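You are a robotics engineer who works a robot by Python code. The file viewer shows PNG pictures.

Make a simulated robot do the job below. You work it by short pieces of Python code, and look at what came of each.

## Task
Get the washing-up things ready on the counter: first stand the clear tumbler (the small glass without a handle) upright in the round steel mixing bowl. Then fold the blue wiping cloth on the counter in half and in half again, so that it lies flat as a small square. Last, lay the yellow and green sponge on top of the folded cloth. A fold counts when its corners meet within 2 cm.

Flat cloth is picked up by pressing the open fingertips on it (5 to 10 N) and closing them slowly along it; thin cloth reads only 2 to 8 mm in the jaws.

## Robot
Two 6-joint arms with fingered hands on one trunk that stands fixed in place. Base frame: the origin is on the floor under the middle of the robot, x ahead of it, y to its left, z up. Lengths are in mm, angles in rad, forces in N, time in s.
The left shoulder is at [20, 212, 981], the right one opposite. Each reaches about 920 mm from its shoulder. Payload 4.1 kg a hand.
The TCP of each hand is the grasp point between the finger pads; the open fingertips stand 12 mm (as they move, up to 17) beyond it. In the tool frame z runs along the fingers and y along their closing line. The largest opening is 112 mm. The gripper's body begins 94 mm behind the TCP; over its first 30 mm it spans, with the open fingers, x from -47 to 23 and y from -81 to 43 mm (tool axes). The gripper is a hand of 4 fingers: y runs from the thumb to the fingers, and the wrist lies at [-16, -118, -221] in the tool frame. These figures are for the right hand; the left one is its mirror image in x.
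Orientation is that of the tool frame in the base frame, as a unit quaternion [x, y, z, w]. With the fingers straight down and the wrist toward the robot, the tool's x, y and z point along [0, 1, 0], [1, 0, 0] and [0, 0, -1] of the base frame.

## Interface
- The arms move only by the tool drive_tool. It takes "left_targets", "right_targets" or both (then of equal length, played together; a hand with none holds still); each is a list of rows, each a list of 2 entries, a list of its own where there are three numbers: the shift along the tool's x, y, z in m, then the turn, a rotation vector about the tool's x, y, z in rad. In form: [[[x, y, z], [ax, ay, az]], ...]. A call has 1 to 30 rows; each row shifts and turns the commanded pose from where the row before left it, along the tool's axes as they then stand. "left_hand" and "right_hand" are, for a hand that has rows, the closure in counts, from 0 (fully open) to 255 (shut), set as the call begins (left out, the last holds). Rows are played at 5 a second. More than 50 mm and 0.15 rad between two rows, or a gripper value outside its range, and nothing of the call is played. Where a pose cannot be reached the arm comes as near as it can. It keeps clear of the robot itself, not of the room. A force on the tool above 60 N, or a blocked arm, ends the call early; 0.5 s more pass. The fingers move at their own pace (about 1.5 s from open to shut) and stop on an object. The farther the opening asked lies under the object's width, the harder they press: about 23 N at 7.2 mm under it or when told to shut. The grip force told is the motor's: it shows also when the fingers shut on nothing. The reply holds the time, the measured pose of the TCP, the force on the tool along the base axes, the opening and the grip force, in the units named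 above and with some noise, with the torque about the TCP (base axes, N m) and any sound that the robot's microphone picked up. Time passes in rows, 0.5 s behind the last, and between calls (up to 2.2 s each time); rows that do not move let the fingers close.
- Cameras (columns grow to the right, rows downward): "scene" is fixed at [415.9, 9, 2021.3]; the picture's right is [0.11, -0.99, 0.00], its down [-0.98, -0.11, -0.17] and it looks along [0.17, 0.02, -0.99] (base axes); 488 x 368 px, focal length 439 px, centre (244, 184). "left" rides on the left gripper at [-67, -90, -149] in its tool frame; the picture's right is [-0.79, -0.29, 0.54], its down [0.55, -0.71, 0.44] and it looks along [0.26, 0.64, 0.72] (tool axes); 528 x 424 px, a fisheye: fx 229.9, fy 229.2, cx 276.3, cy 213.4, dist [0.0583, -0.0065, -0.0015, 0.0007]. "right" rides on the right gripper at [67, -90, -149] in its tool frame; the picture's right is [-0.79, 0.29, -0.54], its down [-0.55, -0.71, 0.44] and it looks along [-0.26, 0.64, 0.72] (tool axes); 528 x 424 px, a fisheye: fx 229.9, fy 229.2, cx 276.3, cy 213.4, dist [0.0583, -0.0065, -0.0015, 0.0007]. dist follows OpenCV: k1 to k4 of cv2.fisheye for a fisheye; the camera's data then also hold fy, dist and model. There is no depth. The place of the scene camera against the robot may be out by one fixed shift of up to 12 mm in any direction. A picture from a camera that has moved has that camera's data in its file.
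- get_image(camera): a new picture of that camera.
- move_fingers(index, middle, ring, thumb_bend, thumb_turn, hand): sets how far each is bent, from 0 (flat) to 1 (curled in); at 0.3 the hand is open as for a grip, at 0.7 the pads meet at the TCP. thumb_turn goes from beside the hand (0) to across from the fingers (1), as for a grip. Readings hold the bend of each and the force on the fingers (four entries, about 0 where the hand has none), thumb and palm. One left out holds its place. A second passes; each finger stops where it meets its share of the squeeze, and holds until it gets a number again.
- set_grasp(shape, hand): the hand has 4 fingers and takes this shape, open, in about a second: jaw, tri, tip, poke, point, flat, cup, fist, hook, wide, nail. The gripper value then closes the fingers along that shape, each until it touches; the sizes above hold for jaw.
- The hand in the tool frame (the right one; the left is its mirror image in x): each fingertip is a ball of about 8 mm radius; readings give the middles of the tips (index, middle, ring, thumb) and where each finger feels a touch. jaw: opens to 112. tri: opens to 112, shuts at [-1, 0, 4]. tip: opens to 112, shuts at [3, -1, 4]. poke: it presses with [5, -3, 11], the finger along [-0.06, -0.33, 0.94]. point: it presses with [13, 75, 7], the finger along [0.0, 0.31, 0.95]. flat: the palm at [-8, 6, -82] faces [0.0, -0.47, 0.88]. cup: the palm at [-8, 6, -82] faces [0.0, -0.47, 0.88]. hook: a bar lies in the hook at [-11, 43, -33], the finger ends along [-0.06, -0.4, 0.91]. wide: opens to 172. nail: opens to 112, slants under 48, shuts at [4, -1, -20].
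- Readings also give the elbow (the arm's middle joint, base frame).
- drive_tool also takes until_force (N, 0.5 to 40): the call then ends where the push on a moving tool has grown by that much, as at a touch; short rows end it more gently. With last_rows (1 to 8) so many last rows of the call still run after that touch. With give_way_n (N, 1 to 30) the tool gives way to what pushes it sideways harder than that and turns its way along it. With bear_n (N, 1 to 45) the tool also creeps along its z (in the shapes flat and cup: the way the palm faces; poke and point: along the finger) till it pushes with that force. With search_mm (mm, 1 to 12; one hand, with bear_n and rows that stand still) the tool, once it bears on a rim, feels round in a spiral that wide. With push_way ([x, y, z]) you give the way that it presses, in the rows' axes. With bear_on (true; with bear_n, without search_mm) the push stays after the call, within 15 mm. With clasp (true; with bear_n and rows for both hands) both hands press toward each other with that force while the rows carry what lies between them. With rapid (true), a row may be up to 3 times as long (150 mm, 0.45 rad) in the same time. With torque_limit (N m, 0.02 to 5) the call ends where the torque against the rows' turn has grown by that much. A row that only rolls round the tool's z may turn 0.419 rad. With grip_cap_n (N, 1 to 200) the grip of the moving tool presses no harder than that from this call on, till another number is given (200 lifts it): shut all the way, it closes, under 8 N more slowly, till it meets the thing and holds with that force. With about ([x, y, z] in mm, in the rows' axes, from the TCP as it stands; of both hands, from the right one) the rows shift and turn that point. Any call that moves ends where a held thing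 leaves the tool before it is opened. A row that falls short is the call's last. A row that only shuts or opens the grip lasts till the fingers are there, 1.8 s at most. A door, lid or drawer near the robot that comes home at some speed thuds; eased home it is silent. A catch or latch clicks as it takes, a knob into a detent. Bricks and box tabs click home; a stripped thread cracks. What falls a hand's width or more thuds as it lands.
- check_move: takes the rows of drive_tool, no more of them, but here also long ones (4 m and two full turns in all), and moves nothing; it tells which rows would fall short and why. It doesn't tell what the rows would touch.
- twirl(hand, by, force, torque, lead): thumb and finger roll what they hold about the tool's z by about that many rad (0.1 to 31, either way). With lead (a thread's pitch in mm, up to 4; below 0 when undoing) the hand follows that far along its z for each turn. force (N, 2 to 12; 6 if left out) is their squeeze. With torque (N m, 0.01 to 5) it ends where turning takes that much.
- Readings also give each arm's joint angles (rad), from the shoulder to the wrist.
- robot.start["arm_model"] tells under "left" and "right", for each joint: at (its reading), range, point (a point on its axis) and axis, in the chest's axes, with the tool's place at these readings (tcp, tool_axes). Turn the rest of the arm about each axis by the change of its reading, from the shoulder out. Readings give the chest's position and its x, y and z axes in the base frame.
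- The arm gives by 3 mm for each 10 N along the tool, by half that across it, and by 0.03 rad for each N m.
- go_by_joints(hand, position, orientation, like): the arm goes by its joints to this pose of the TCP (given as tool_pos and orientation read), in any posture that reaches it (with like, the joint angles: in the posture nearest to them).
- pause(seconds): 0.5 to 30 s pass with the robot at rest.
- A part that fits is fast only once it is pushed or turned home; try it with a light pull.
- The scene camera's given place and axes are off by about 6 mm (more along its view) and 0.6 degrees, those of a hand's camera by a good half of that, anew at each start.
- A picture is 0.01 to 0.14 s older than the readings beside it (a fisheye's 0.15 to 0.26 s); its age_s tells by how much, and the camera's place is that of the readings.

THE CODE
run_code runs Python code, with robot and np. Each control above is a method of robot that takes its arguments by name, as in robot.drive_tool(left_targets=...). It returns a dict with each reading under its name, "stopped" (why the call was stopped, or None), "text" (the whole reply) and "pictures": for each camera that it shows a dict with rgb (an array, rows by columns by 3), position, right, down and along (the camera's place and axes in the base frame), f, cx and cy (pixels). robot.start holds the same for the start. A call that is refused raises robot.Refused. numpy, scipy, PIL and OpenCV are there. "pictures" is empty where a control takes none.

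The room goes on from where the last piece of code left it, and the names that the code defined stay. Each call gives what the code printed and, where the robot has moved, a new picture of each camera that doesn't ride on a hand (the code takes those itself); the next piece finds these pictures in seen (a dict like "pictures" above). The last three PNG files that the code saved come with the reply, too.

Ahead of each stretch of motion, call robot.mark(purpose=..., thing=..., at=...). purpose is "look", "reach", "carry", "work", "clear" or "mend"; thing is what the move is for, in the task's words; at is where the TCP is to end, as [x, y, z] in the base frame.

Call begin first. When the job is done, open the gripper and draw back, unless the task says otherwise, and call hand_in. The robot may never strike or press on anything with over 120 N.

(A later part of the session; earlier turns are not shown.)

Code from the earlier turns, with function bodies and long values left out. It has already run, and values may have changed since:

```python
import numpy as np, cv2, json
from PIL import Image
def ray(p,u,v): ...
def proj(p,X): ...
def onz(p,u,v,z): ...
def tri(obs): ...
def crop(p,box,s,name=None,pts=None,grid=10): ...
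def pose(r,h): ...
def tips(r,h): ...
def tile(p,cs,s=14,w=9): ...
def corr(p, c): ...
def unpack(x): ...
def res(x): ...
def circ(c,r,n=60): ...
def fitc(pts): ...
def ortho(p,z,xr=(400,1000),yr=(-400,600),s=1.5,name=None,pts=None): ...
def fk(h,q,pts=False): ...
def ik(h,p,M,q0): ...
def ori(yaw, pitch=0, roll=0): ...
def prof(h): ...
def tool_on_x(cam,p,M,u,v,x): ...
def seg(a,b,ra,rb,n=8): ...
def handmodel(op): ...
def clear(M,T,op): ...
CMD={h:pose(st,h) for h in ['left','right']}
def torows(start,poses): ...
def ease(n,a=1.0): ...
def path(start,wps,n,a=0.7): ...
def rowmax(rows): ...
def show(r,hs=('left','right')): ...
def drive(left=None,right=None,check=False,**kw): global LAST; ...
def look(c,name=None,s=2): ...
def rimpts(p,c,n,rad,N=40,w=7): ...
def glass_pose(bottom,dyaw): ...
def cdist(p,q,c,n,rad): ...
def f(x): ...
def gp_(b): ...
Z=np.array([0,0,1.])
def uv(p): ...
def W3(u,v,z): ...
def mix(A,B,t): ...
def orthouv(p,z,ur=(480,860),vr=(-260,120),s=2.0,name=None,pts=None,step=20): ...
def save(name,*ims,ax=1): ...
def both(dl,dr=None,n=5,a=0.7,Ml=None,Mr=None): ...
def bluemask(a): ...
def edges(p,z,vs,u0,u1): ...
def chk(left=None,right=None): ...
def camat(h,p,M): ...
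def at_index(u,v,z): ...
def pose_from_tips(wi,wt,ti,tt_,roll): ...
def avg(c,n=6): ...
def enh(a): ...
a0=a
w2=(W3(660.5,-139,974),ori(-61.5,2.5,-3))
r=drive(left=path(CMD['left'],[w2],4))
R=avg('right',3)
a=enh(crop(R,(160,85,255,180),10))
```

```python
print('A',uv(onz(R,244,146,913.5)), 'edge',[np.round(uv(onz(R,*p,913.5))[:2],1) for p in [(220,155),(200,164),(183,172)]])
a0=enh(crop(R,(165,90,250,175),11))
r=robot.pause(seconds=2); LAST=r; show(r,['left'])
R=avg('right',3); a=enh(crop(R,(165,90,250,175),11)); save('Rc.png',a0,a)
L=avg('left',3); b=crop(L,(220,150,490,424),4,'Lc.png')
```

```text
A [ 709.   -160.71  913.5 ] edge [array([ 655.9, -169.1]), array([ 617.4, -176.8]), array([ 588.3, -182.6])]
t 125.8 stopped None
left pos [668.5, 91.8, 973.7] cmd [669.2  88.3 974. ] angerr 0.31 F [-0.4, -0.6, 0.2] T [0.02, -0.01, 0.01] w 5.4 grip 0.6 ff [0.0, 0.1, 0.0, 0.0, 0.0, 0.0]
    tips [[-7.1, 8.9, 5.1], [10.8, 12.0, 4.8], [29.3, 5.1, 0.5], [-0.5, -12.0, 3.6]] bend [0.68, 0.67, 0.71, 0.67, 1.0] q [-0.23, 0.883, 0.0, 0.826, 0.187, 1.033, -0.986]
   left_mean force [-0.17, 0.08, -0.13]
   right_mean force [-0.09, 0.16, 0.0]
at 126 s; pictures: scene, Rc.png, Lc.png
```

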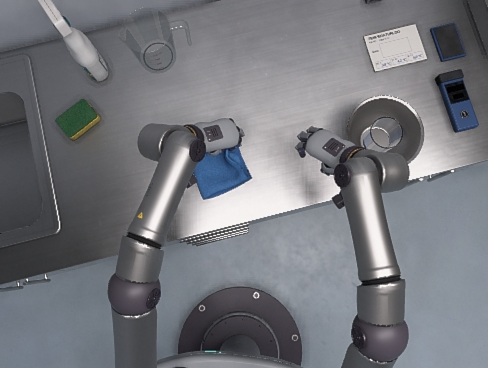

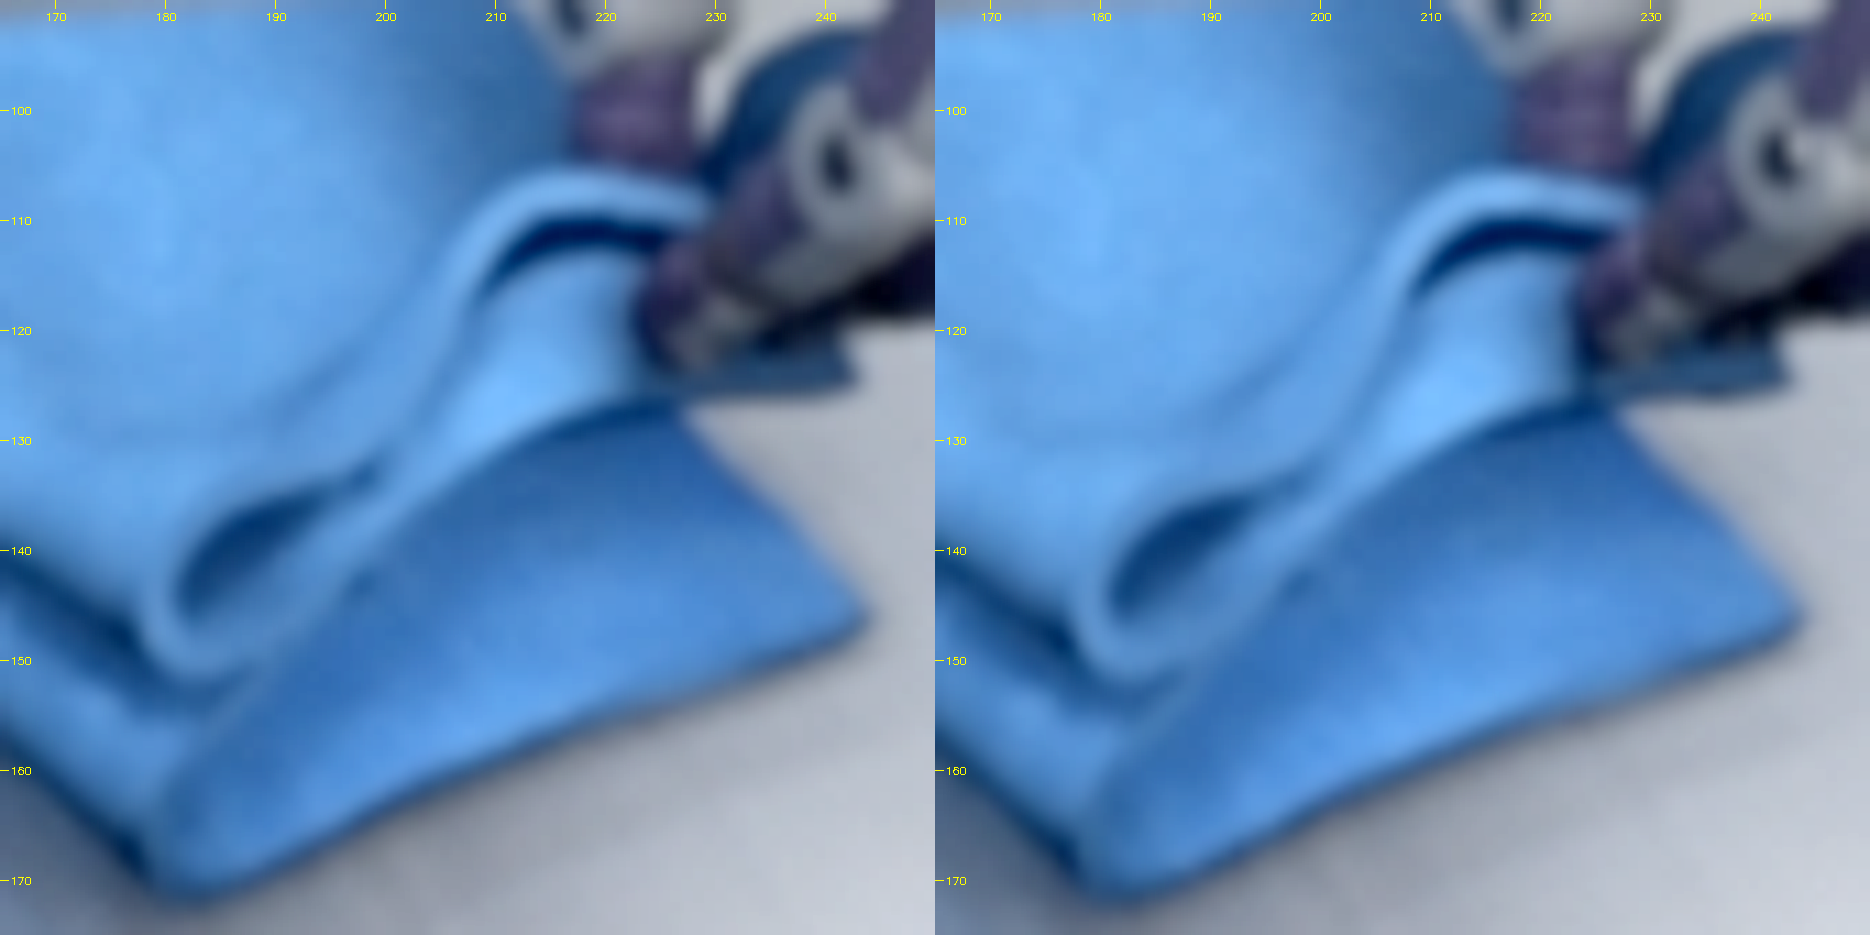

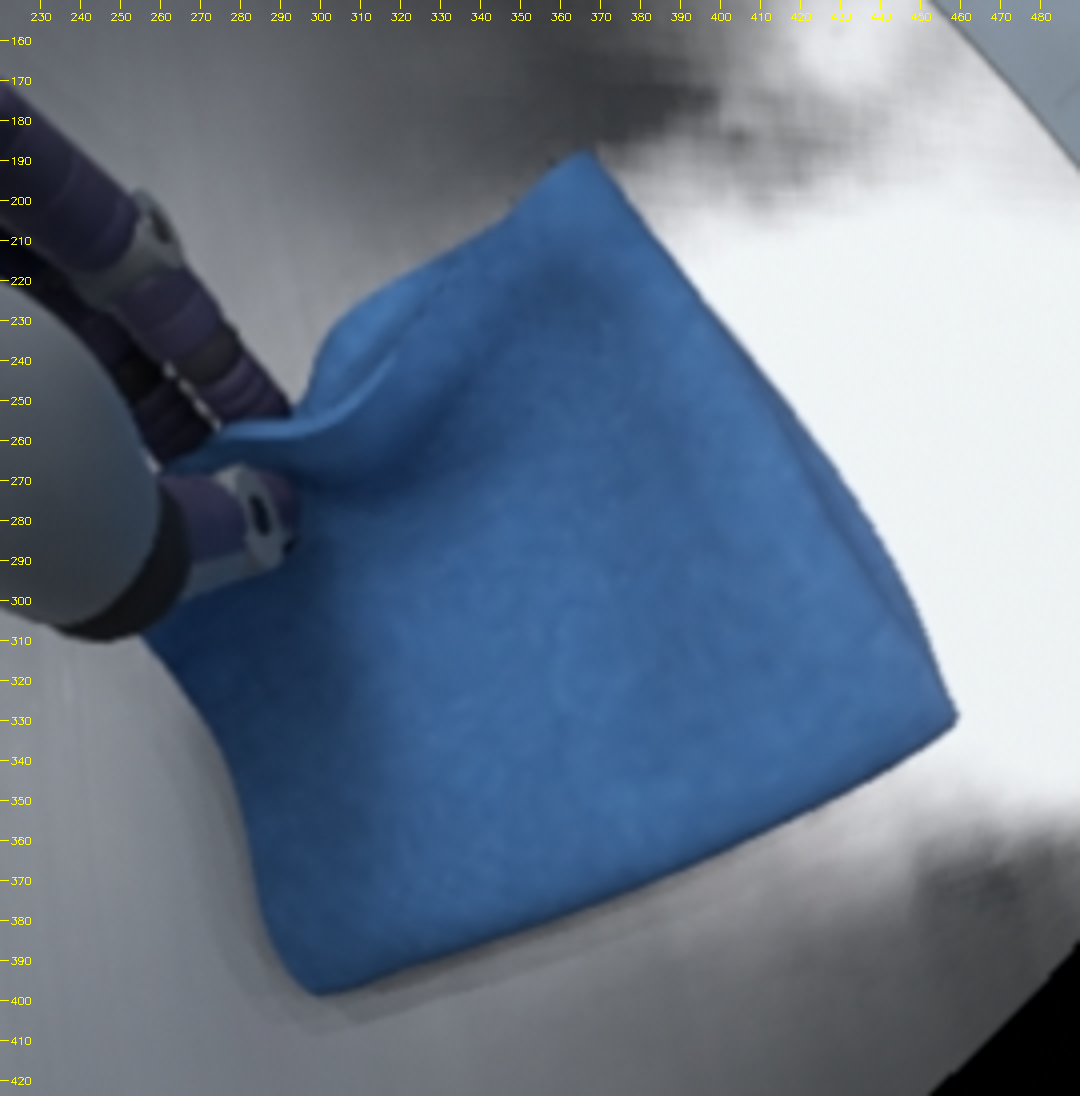

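```python
r=drive(left=[CMD['left']],left_hand=235)
R0=look('right')
r=drive(left=[CMD['left']],left_hand=255,grip_cap_n=2)
a0=enh(crop(R0,(165,90,250,175),11))
R=avg('right',3); a=enh(crop(R,(165,90,250,175),11)); save('Rc.png',a0,a)
```

```text
left rows 1 max [0. 0.]
t 126.4 stopped None
left pos [668.5, 91.8, 973.7] cmd [669.2  88.3 974. ] angerr 0.31 F [0.2, 0.0, 0.2] T [-0.01, 0.0, 0.03] w 8.8 grip 0.1 ff [0.0, 0.0, 0.1, 0.1, 0.1, 0.0]
    tips [[-6.9, 11.9, 4.1], [11.5, 12.1, 4.1], [29.3, 12.0, 0.8], [0.6, -12.5, 2.8]] bend [0.68, 0.67, 0.68, 0.67, 1.0] q [-0.23, 0.883, 0.0, 0.826, 0.187, 1.033, -0.986]
   left_mean force [0.18, -0.16, -0.38]
   right_mean force [0.14, 0.23, -0.04]
   left joints allow a turn about the tool's z of [0.175, -0.524]
left rows 1 max [0. 0.]
t 128.1 stopped None
left pos [668.5, 91.9, 973.8] cmd [669.2  88.3 974. ] angerr 0.31 F [-0.3, 0.3, -0.1] T [0.0, 0.0, 0.02] w 0.0 grip 1.6 ff [0.0, 0.1, 0.0, 0.0, 0.0, 0.1]
    tips [[-6.3, 4.4, 4.4], [10.8, 4.0, 4.2], [29.3, 5.2, -0.5], [-0.2, -7.2, 2.4]] bend [0.7, 0.71, 0.71, 0.7, 1.0] q [-0.23, 0.883, 0.0, 0.826, 0.187, 1.033, -0.986]
   left_mean force [-0.16, 0.18, 0.02]
   right_mean force [-0.17, -0.15, 0.01]
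   left joints allow a turn about the tool's z of [0.175, -0.524]
at 128 s; pictures: scene, Rc.png
```

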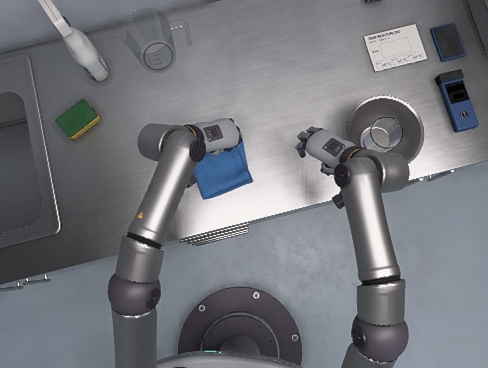

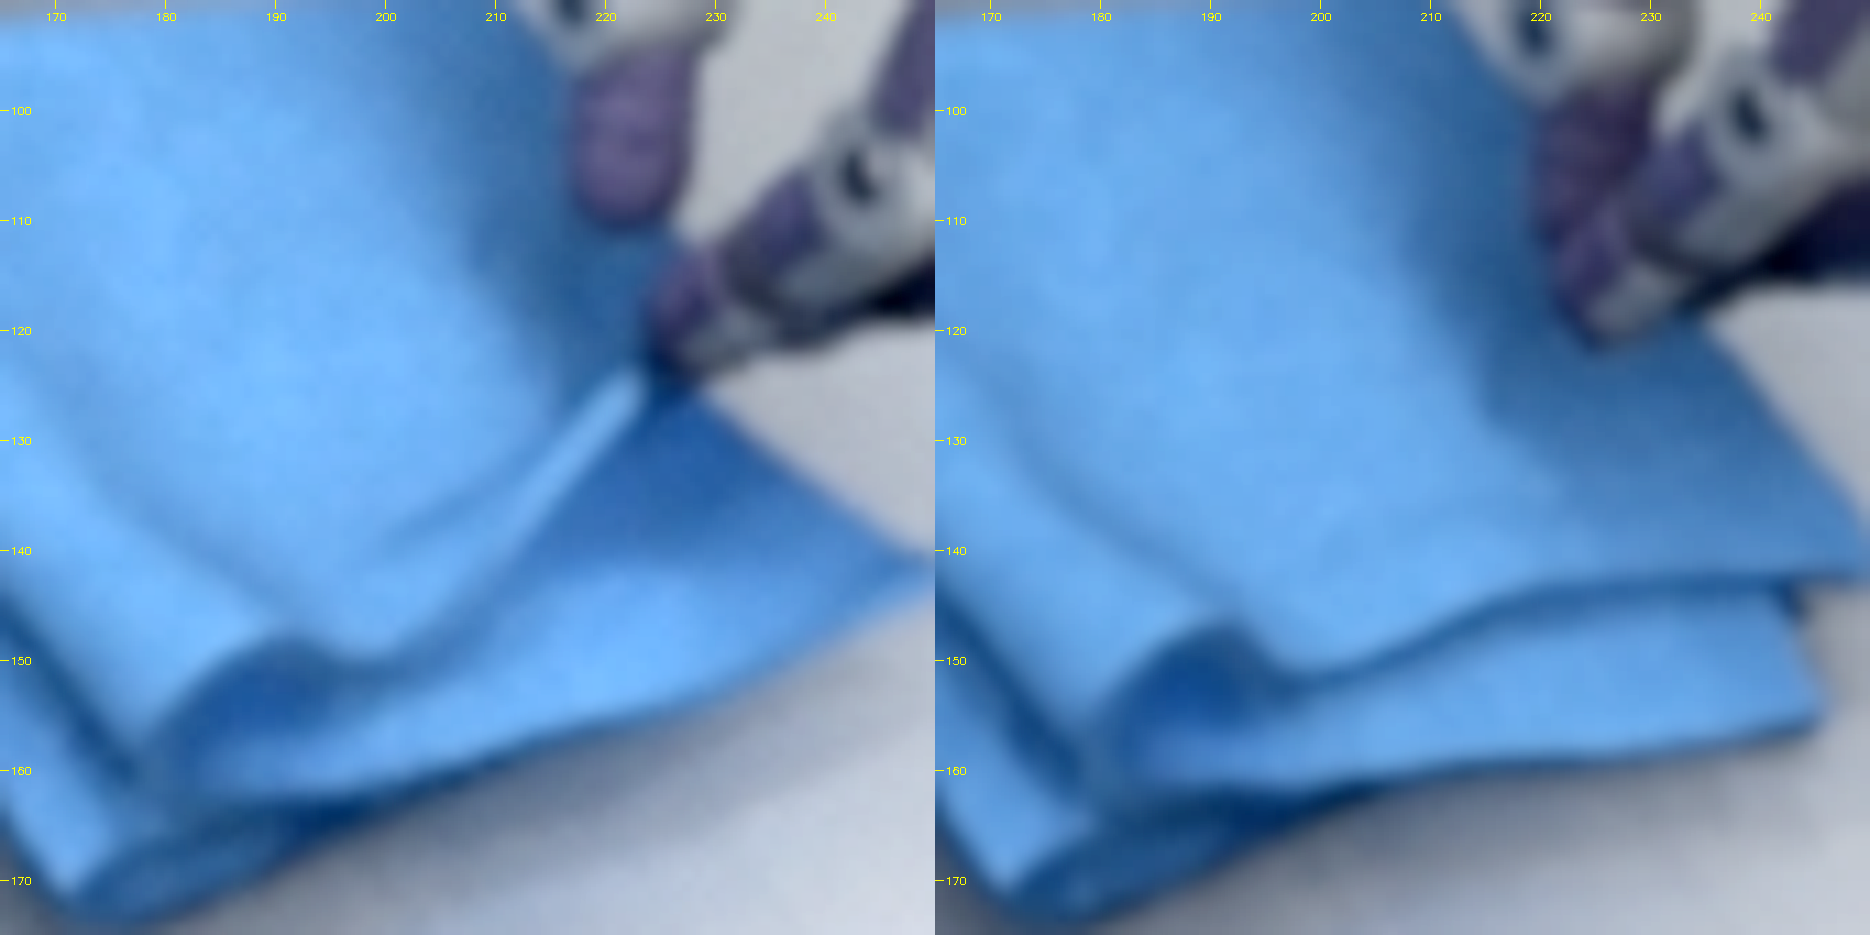

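```python
Ra=avg('right',5); La=avg('left',5); S=avg('scene',5)
a=enh(crop(Ra,(160,110,270,180),12)); Image.fromarray(a).save('Rc.png')
c=orthouv(La,921,(520,740),(-220,0),4); d=orthouv(Ra,919,(520,740),(-220,0),4); save('So.png',enh(c),enh(d))
b=crop(La,(220,150,490,424),4,'Lc.png')
```

```text
at 128 s; pictures: Rc.png, So.png, Lc.png
```

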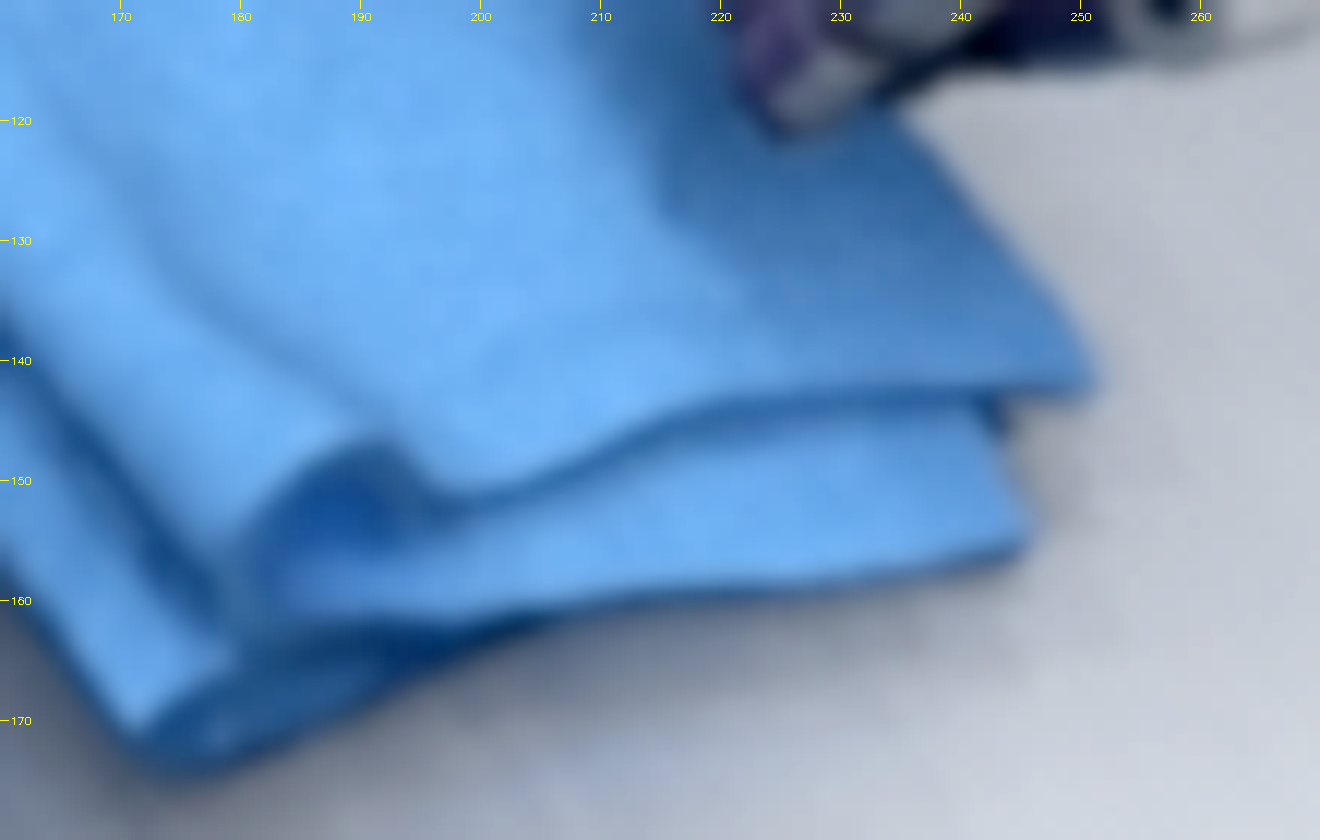

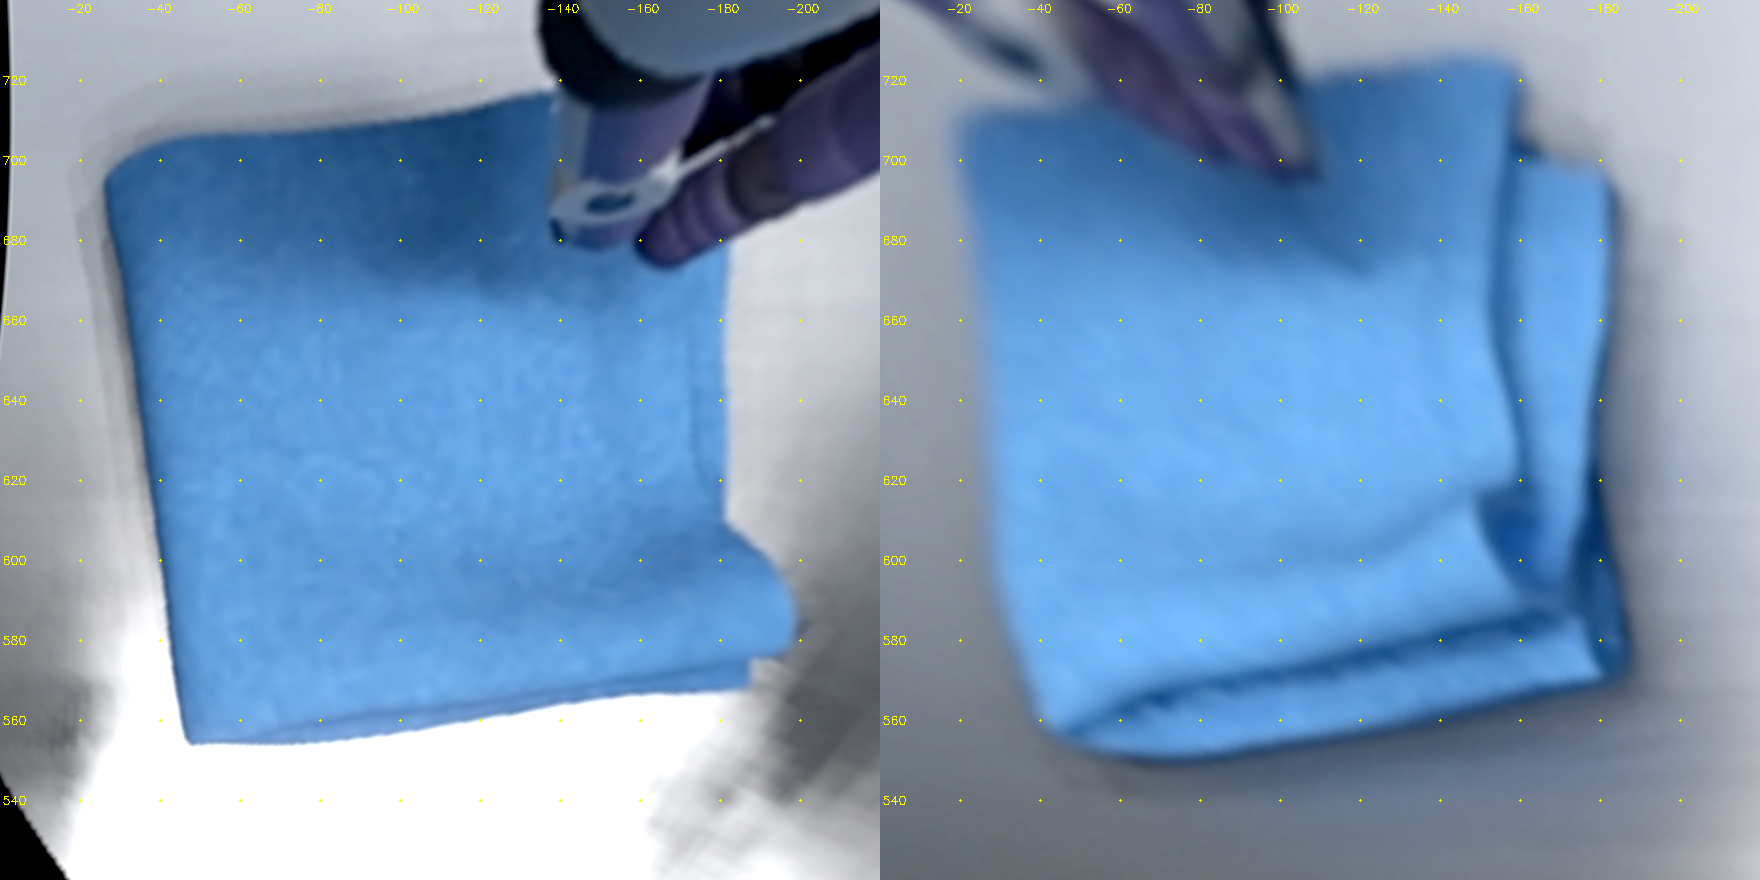

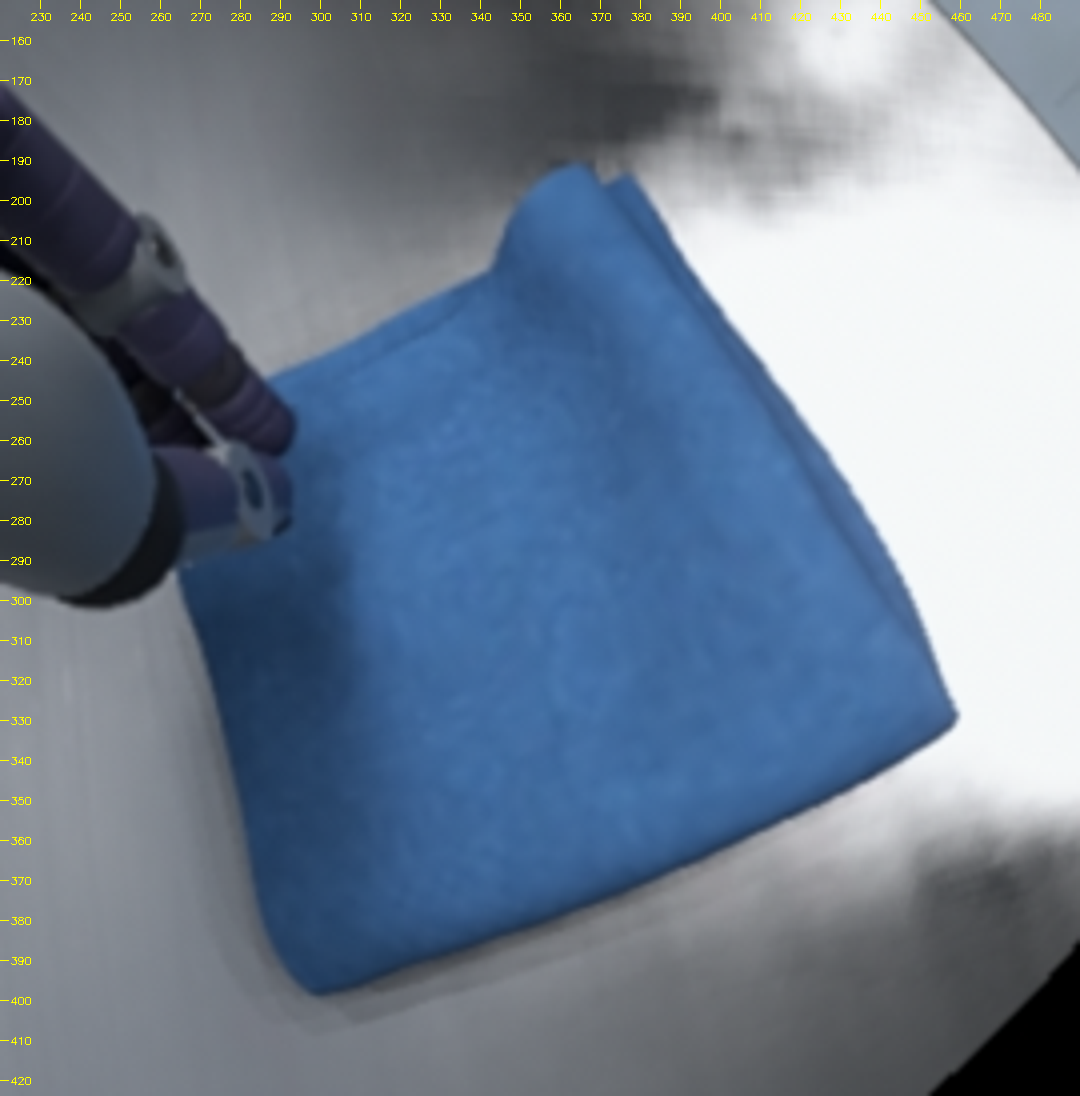

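```python
def tuv(obs):
    X,e=tri(obs); return np.round(uv(X),1),e
# match the loop's rim between the two cameras by epipolar search
Lrim=np.array([(370,195),(367,191.5),(363,190.5),(358,192),(353,196),(348,202),(345,209),(343,217)],float)
Ld=np.concatenate([np.linspace(Lrim[i],Lrim[i+1],6) for i in range(len(Lrim)-1)])
for rp in [(179.5,160),(180.5,154),(184,149.5),(190,146.5),(194,148.5),(197,152)]:
    res=[(np.abs(np.array(tri([(Ra,*rp),(La,*lp)])[1])).sum(),tuple(lp)) for lp in Ld]
    res.sort(); print(rp,[ (np.round(e,1),np.round(lp,1).tolist(),tuv([(Ra,*rp),(La,*lp)])[0].tolist()) for e,lp in res[:1]])
print('lower tube',tuv([(Ra,171,171),(La,377,193)]))
c=orthouv(S,935,(520,740),(-220,0),4,'So.png')
for hd in (24,10):
    Mt=ori(hd,0,0)
    print(hd,chk(left=path(CMD['left'],[(W3(620,-148,990),mix(CMD['left'][1],Mt,0.55)),(W3(594,-155,975),Mt),(W3(594,-155,942),Mt)],16)))
```

```text
(179.5, 160) [(np.float64(0.2), [365.4, 191.1], [576.8, -181.5, 941.2])]
(180.5, 154) [(np.float64(0.2), [363.8, 190.7], [577.8, -177.9, 947.8])]
(184, 149.5) [(np.float64(0.3), [358.0, 192.0], [582.3, -175.9, 952.6])]
(190, 146.5) [(np.float64(0.0), [350.0, 199.6], [591.6, -173.1, 952.4])]
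(194, 148.5) [(np.float64(0.0), [345.0, 209.0], [600.1, -171.9, 945.2])]
(197, 152) [(np.float64(1.3), [343.0, 217.0], [606.8, -171.7, 936.1])]
lower tube (array([ 568.1, -184.2,  925.7]), [array([ 0.2, -0. ]), array([ 0.3, -0. ])])
24 every row is in reach
left fingertips at the last pose, as now bent (base frame): [[618.0, 52.0, 936.0], [610.0, 67.0, 936.0], [604.0, 84.0, 940.0], [605.0, 53.0, 937.0]]
10 every row is in reach
left fingertips at the last pose, as now bent (base frame): [[617.0, 51.0, 936.0], [613.0, 67.0, 937.0], [611.0, 85.0, 940.0], [604.0, 54.0, 938.0]]
at 128 s; pictures: scene, So.png
```

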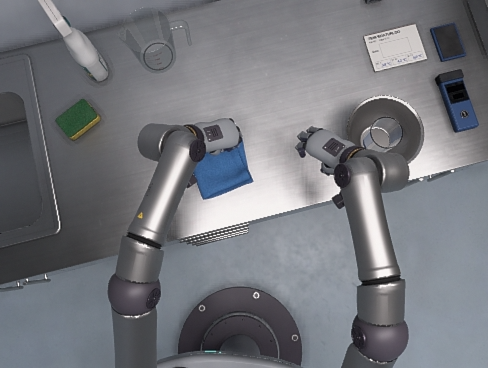

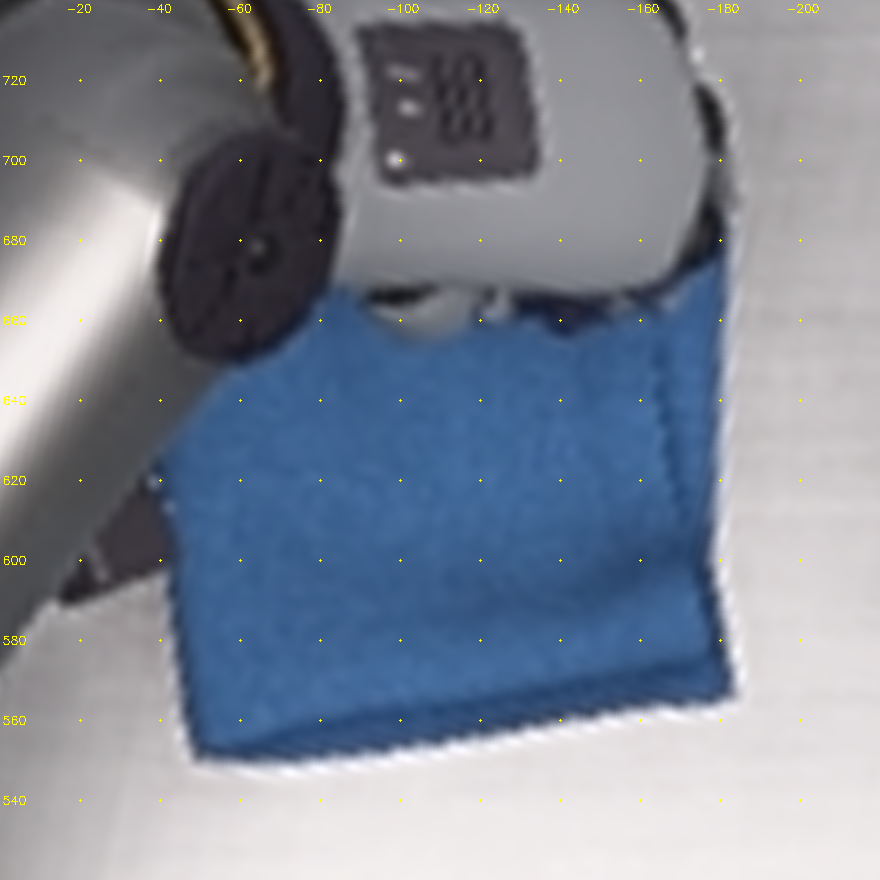

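```python
Mt=ori(28,0,0)
pL=W3(586,-159,949.5)
robot.mark(purpose='mend',thing='blue wiping cloth',at=[float(x) for x in pL])
ps=path(CMD['left'],[(W3(622,-148,988),mix(CMD['left'][1],Mt,0.52)),(W3(587,-159,978),mix(CMD['left'][1],Mt,0.97)),(pL+8*Z,Mt)],16,0.5)
print(chk(left=ps))
r=drive(left=ps,left_hand=160,grip_cap_n=7)
print(np.round(uv(tips(r,'left')),1))
Ra=avg('right',3); La=avg('left',3)
a=crop(Ra,(110,70,270,190),8,'Rc.png'); b=crop(La,(120,100,500,424),3,'Lc.png')
```

```text
every row is in reach
left fingertips at the last pose, as now bent (base frame): [[612.0, 46.0, 951.0], [603.0, 61.0, 952.0], [595.0, 77.0, 956.0], [599.0, 46.0, 953.0]]
left rows 16 max [13.55  0.13]
t 131.7 stopped None
left pos [605.7, 50.7, 956.8] cmd [605.5  44.7 957.5] angerr 0.63 F [-0.7, 0.0, -0.8] T [-0.03, -0.03, 0.02] w 41.5 grip 0.2 ff [0.0, 0.0, 0.0, 0.0, 0.0, 0.0]
    tips [[-9.1, 27.9, 3.9], [10.4, 27.9, 4.5], [30.7, 28.6, 0.3], [0.3, -29.9, 2.3]] bend [0.55, 0.55, 0.55, 0.55, 1.0] q [-0.548, 0.73, 0.0, 1.648, -1.161, 0.934, 1.754]
   left joints allow a turn about the tool's z of [0.698, -1.047]
[[ 617.1 -158.1  953.1]
 [ 614.1 -138.8  952.4]
 [ 611.7 -118.6  956.4]
 [ 558.6 -157.7  954.3]]
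at 132 s; pictures: scene, Rc.png, Lc.png
```

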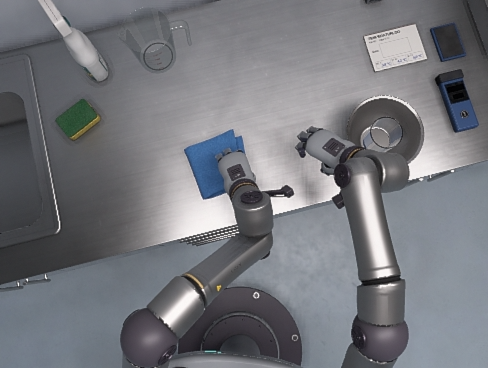

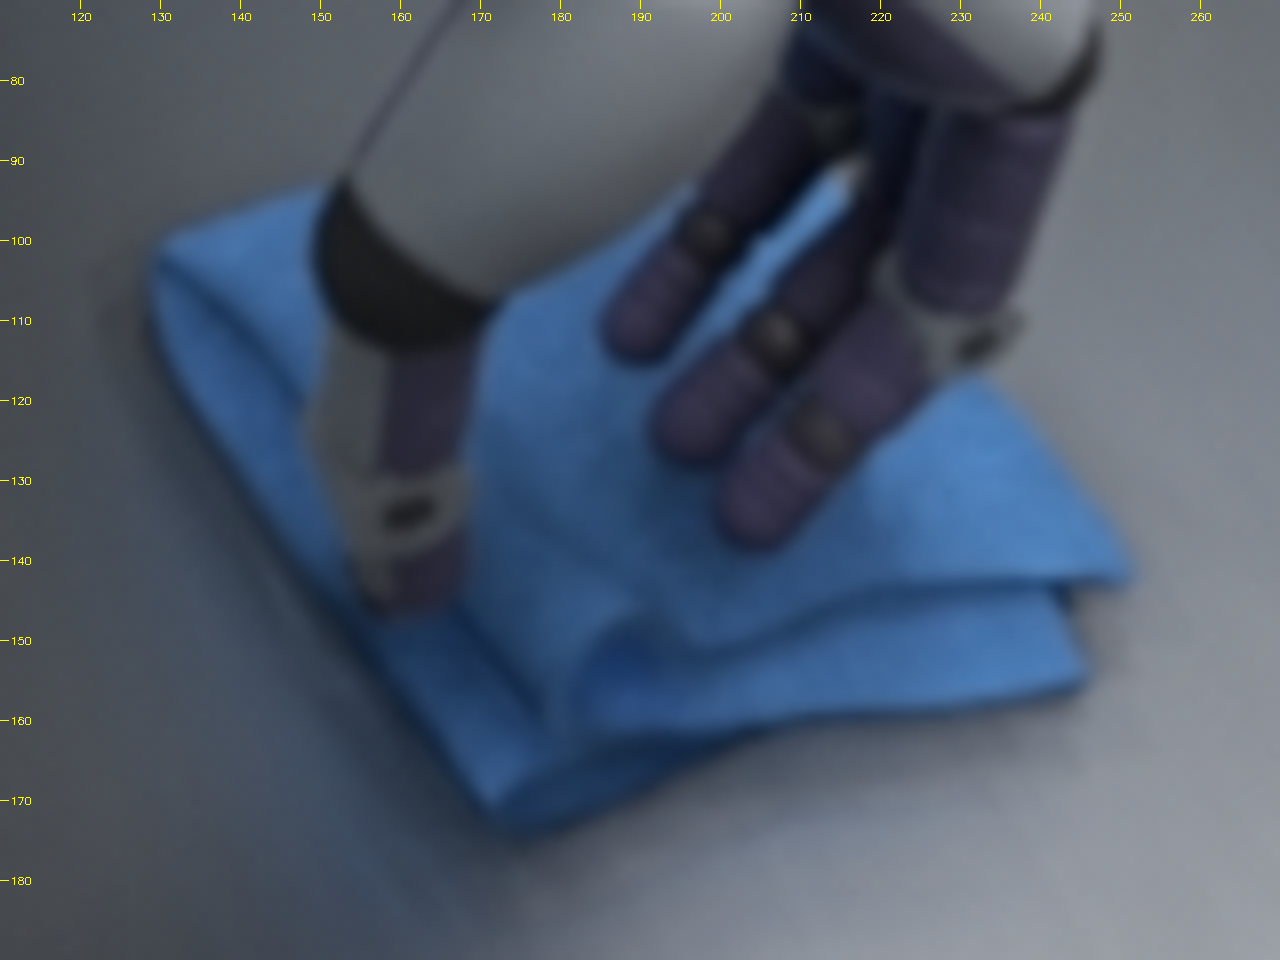

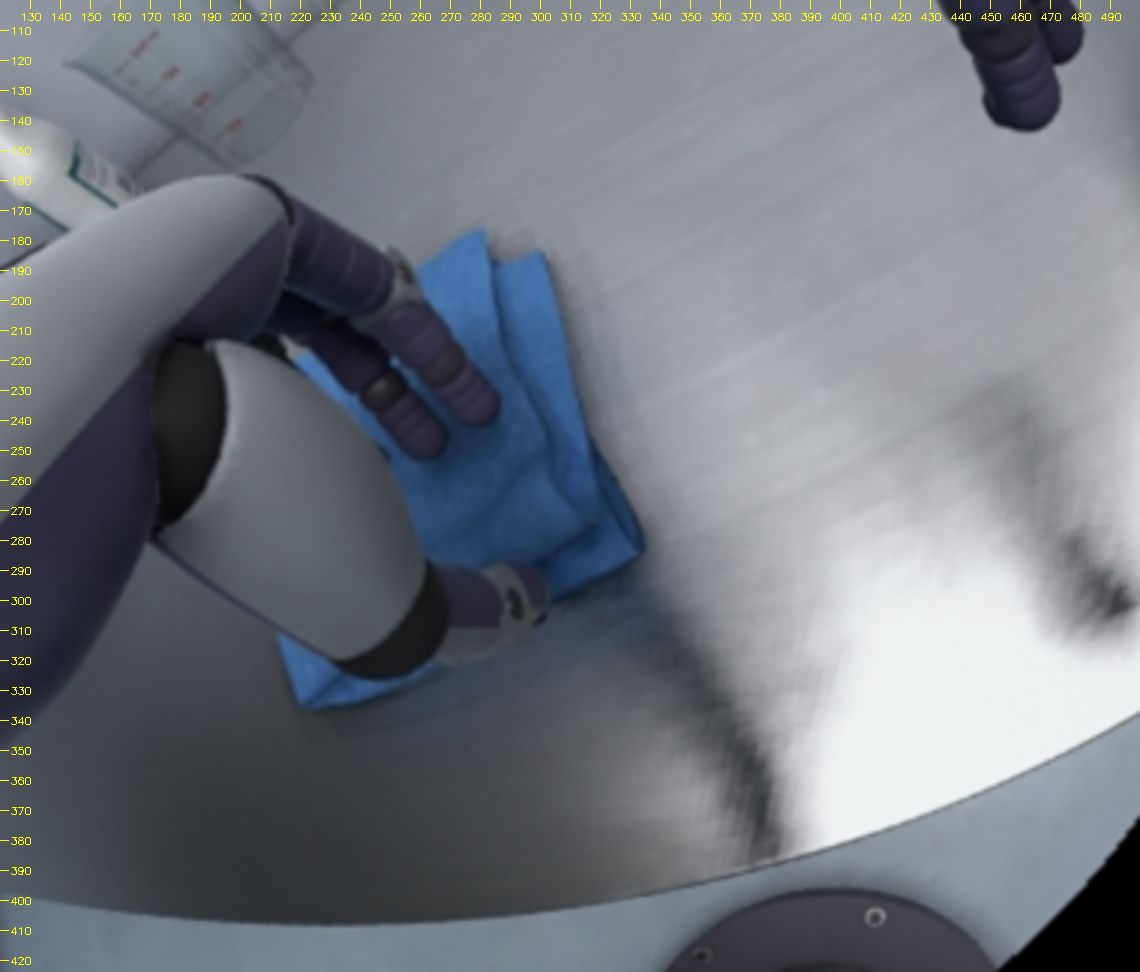

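```python
S=avg('scene',5)
a=enh(crop(La,(250,160,350,310),7)); Image.fromarray(a).save('Lc.png')
print('C',tuv([(Ra,246,155.5),(La,301,183.3)]),'D',tuv([(Ra,251.7,142.3),(La,281.3,176)]))
print('index',tuv([(Ra,204.5,133.5),(La,279.5,235)]),'middle',tuv([(Ra,196.5,122.5),(La,262,246.5)]))
print('lower tube',tuv([(Ra,171.5,172),(La,334,284)]))
c=orthouv(S,922,(520,740),(-220,0),4,'So.png')
```

```text
C (array([ 692.4, -183.1,  918.2]), [array([-1.6,  0.8]), array([-1. , -2.2])]) D (array([ 716.7, -162.6,  921.5]), [array([-1.4,  0.9]), array([-1.1, -2. ])])
index (array([ 608.4, -166.2,  964.2]), [array([-1.9,  0.4]), array([-0.4, -2.9])]) middle (array([ 601.3, -152.4,  970.6]), [array([-2.1,  0.2]), array([-0.2, -3.1])])
lower tube (array([ 563. , -189.6,  933.1]), [array([-1.1, -0.1]), array([ 0.2, -1.7])])
at 132 s; pictures: Lc.png, So.png
```

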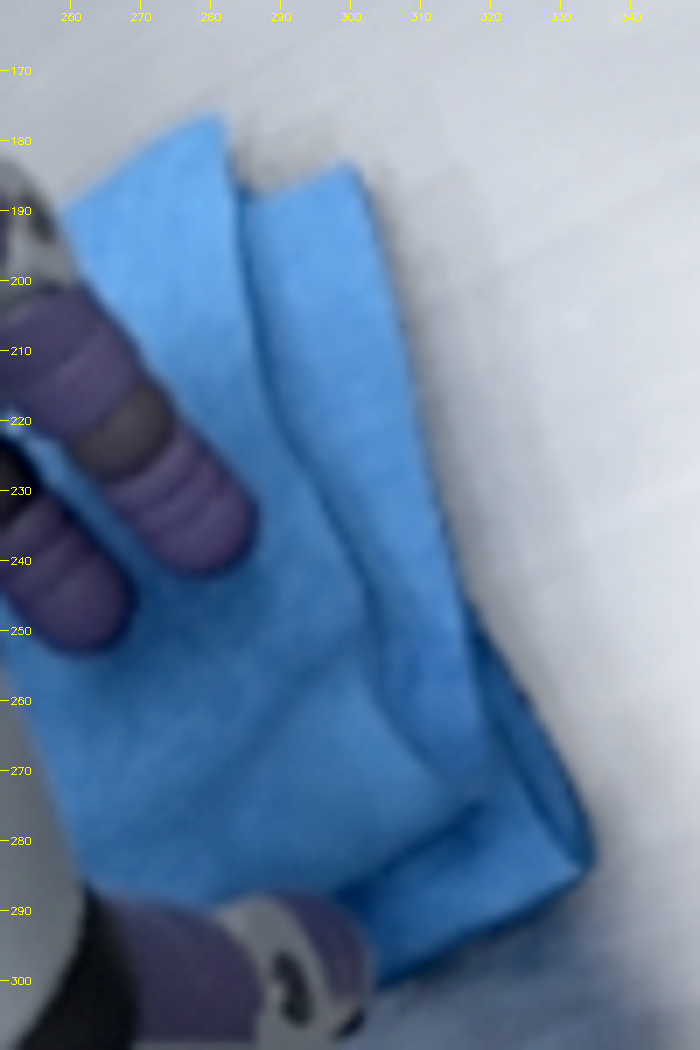

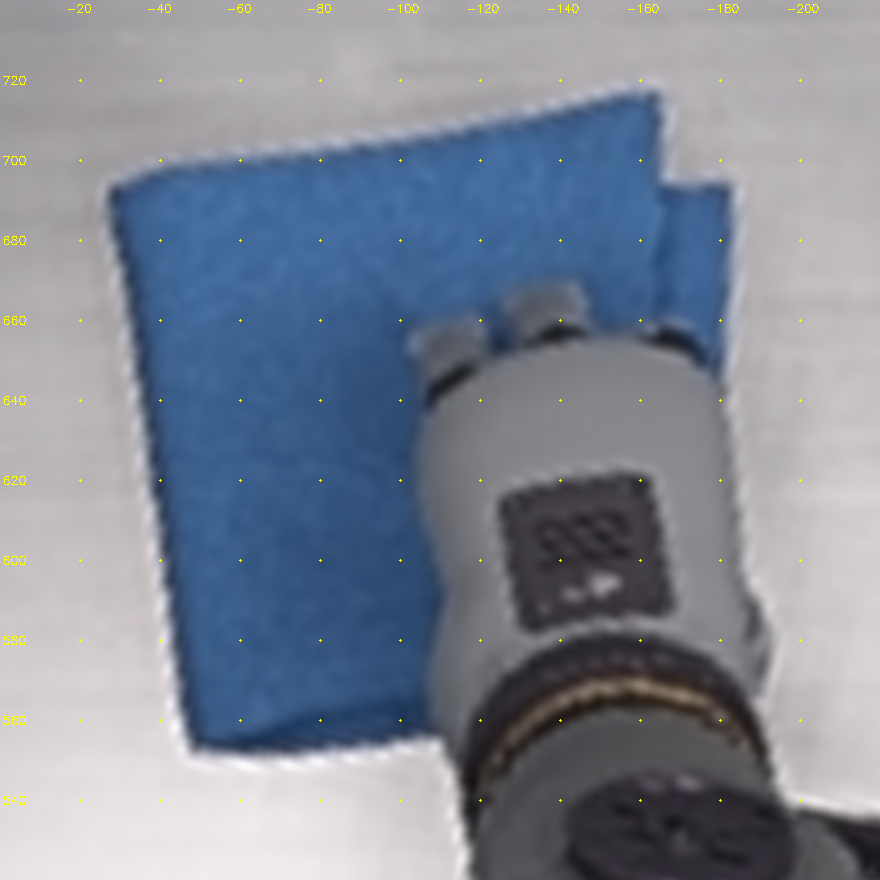

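```python
print(np.round(proj(Ra,tips(r,'left')),1))
pA=W3(585,-162,947.5)
r=drive(left=path(CMD['left'],[(pA,Mt)],2))
print(np.round(uv(tips(r,'left')),1))
R0=avg('right',2); a0=enh(crop(R0,(150,105,260,180),8))
pB=W3(576.5,-163.3,947.5)
r=drive(left=path(CMD['left'],[(pB,Mt)],4,0)+[(pB,Mt)],left_hand=255,grip_cap_n=6)
print(np.round(uv(tips(r,'left')),1))
Ra=avg('right',3); a=enh(crop(Ra,(150,105,260,180),8)); save('Rc.png',a0,a)
S=avg('scene',4); c=orthouv(S,922,(520,740),(-220,0),4,'So.png')
```

```text
[[202.9 134.4]
 [194.7 124.5]
 [188.  112. ]
 [160.1 140.2]]
left rows 2 max [5.24 0.  ]
t 132.4 stopped None
left pos [604.2, 44.9, 946.6] cmd [605.6  41.5 947.5] angerr 0.59 F [-0.4, 0.0, 0.2] T [0.01, 0.02, 0.02] w 41.5 grip 0.1 ff [0.0, 0.1, 0.0, 0.0, 0.0, 0.1]
    tips [[-9.1, 27.9, 3.9], [10.4, 27.9, 4.5], [30.7, 28.6, 0.3], [0.3, -29.9, 2.3]] bend [0.55, 0.55, 0.55, 0.55, 1.0] q [-0.546, 0.742, 0.0, 1.663, -1.182, 0.922, 1.785]
   left joints allow a turn about the tool's z of [0.698, -1.047]
[[ 613.8 -163.1  942.9]
 [ 610.8 -143.9  942.2]
 [ 608.4 -123.6  946.2]
 [ 555.2 -162.6  944.1]]
left rows 5 max [2.15 0.  ]
t 133.9 stopped None
left pos [598.3, 41.5, 946.4] cmd [598.   37.5 947.5] angerr 0.59 F [-0.7, -0.4, -0.2] T [-0.01, -0.03, 0.03] w 3.7 grip 0.0 ff [0.0, 0.0, 0.0, 0.0, 0.0, 0.1]
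    tips [[-7.2, 8.6, 5.3], [10.4, 9.8, 4.1], [29.0, 9.0, -0.7], [0.1, -10.4, 4.3]] bend [0.69, 0.68, 0.7, 0.68, 1.0] q [-0.557, 0.733, 0.0, 1.693, -1.189, 0.92, 1.812]
   left joints allow a turn about the tool's z of [0.873, -1.047]
[[ 587.7 -165.4  941.2]
 [ 586.2 -147.9  942.3]
 [ 582.6 -129.6  946.9]
 [ 567.8 -161.1  942. ]]
at 134 s; pictures: scene, Rc.png, So.png
```

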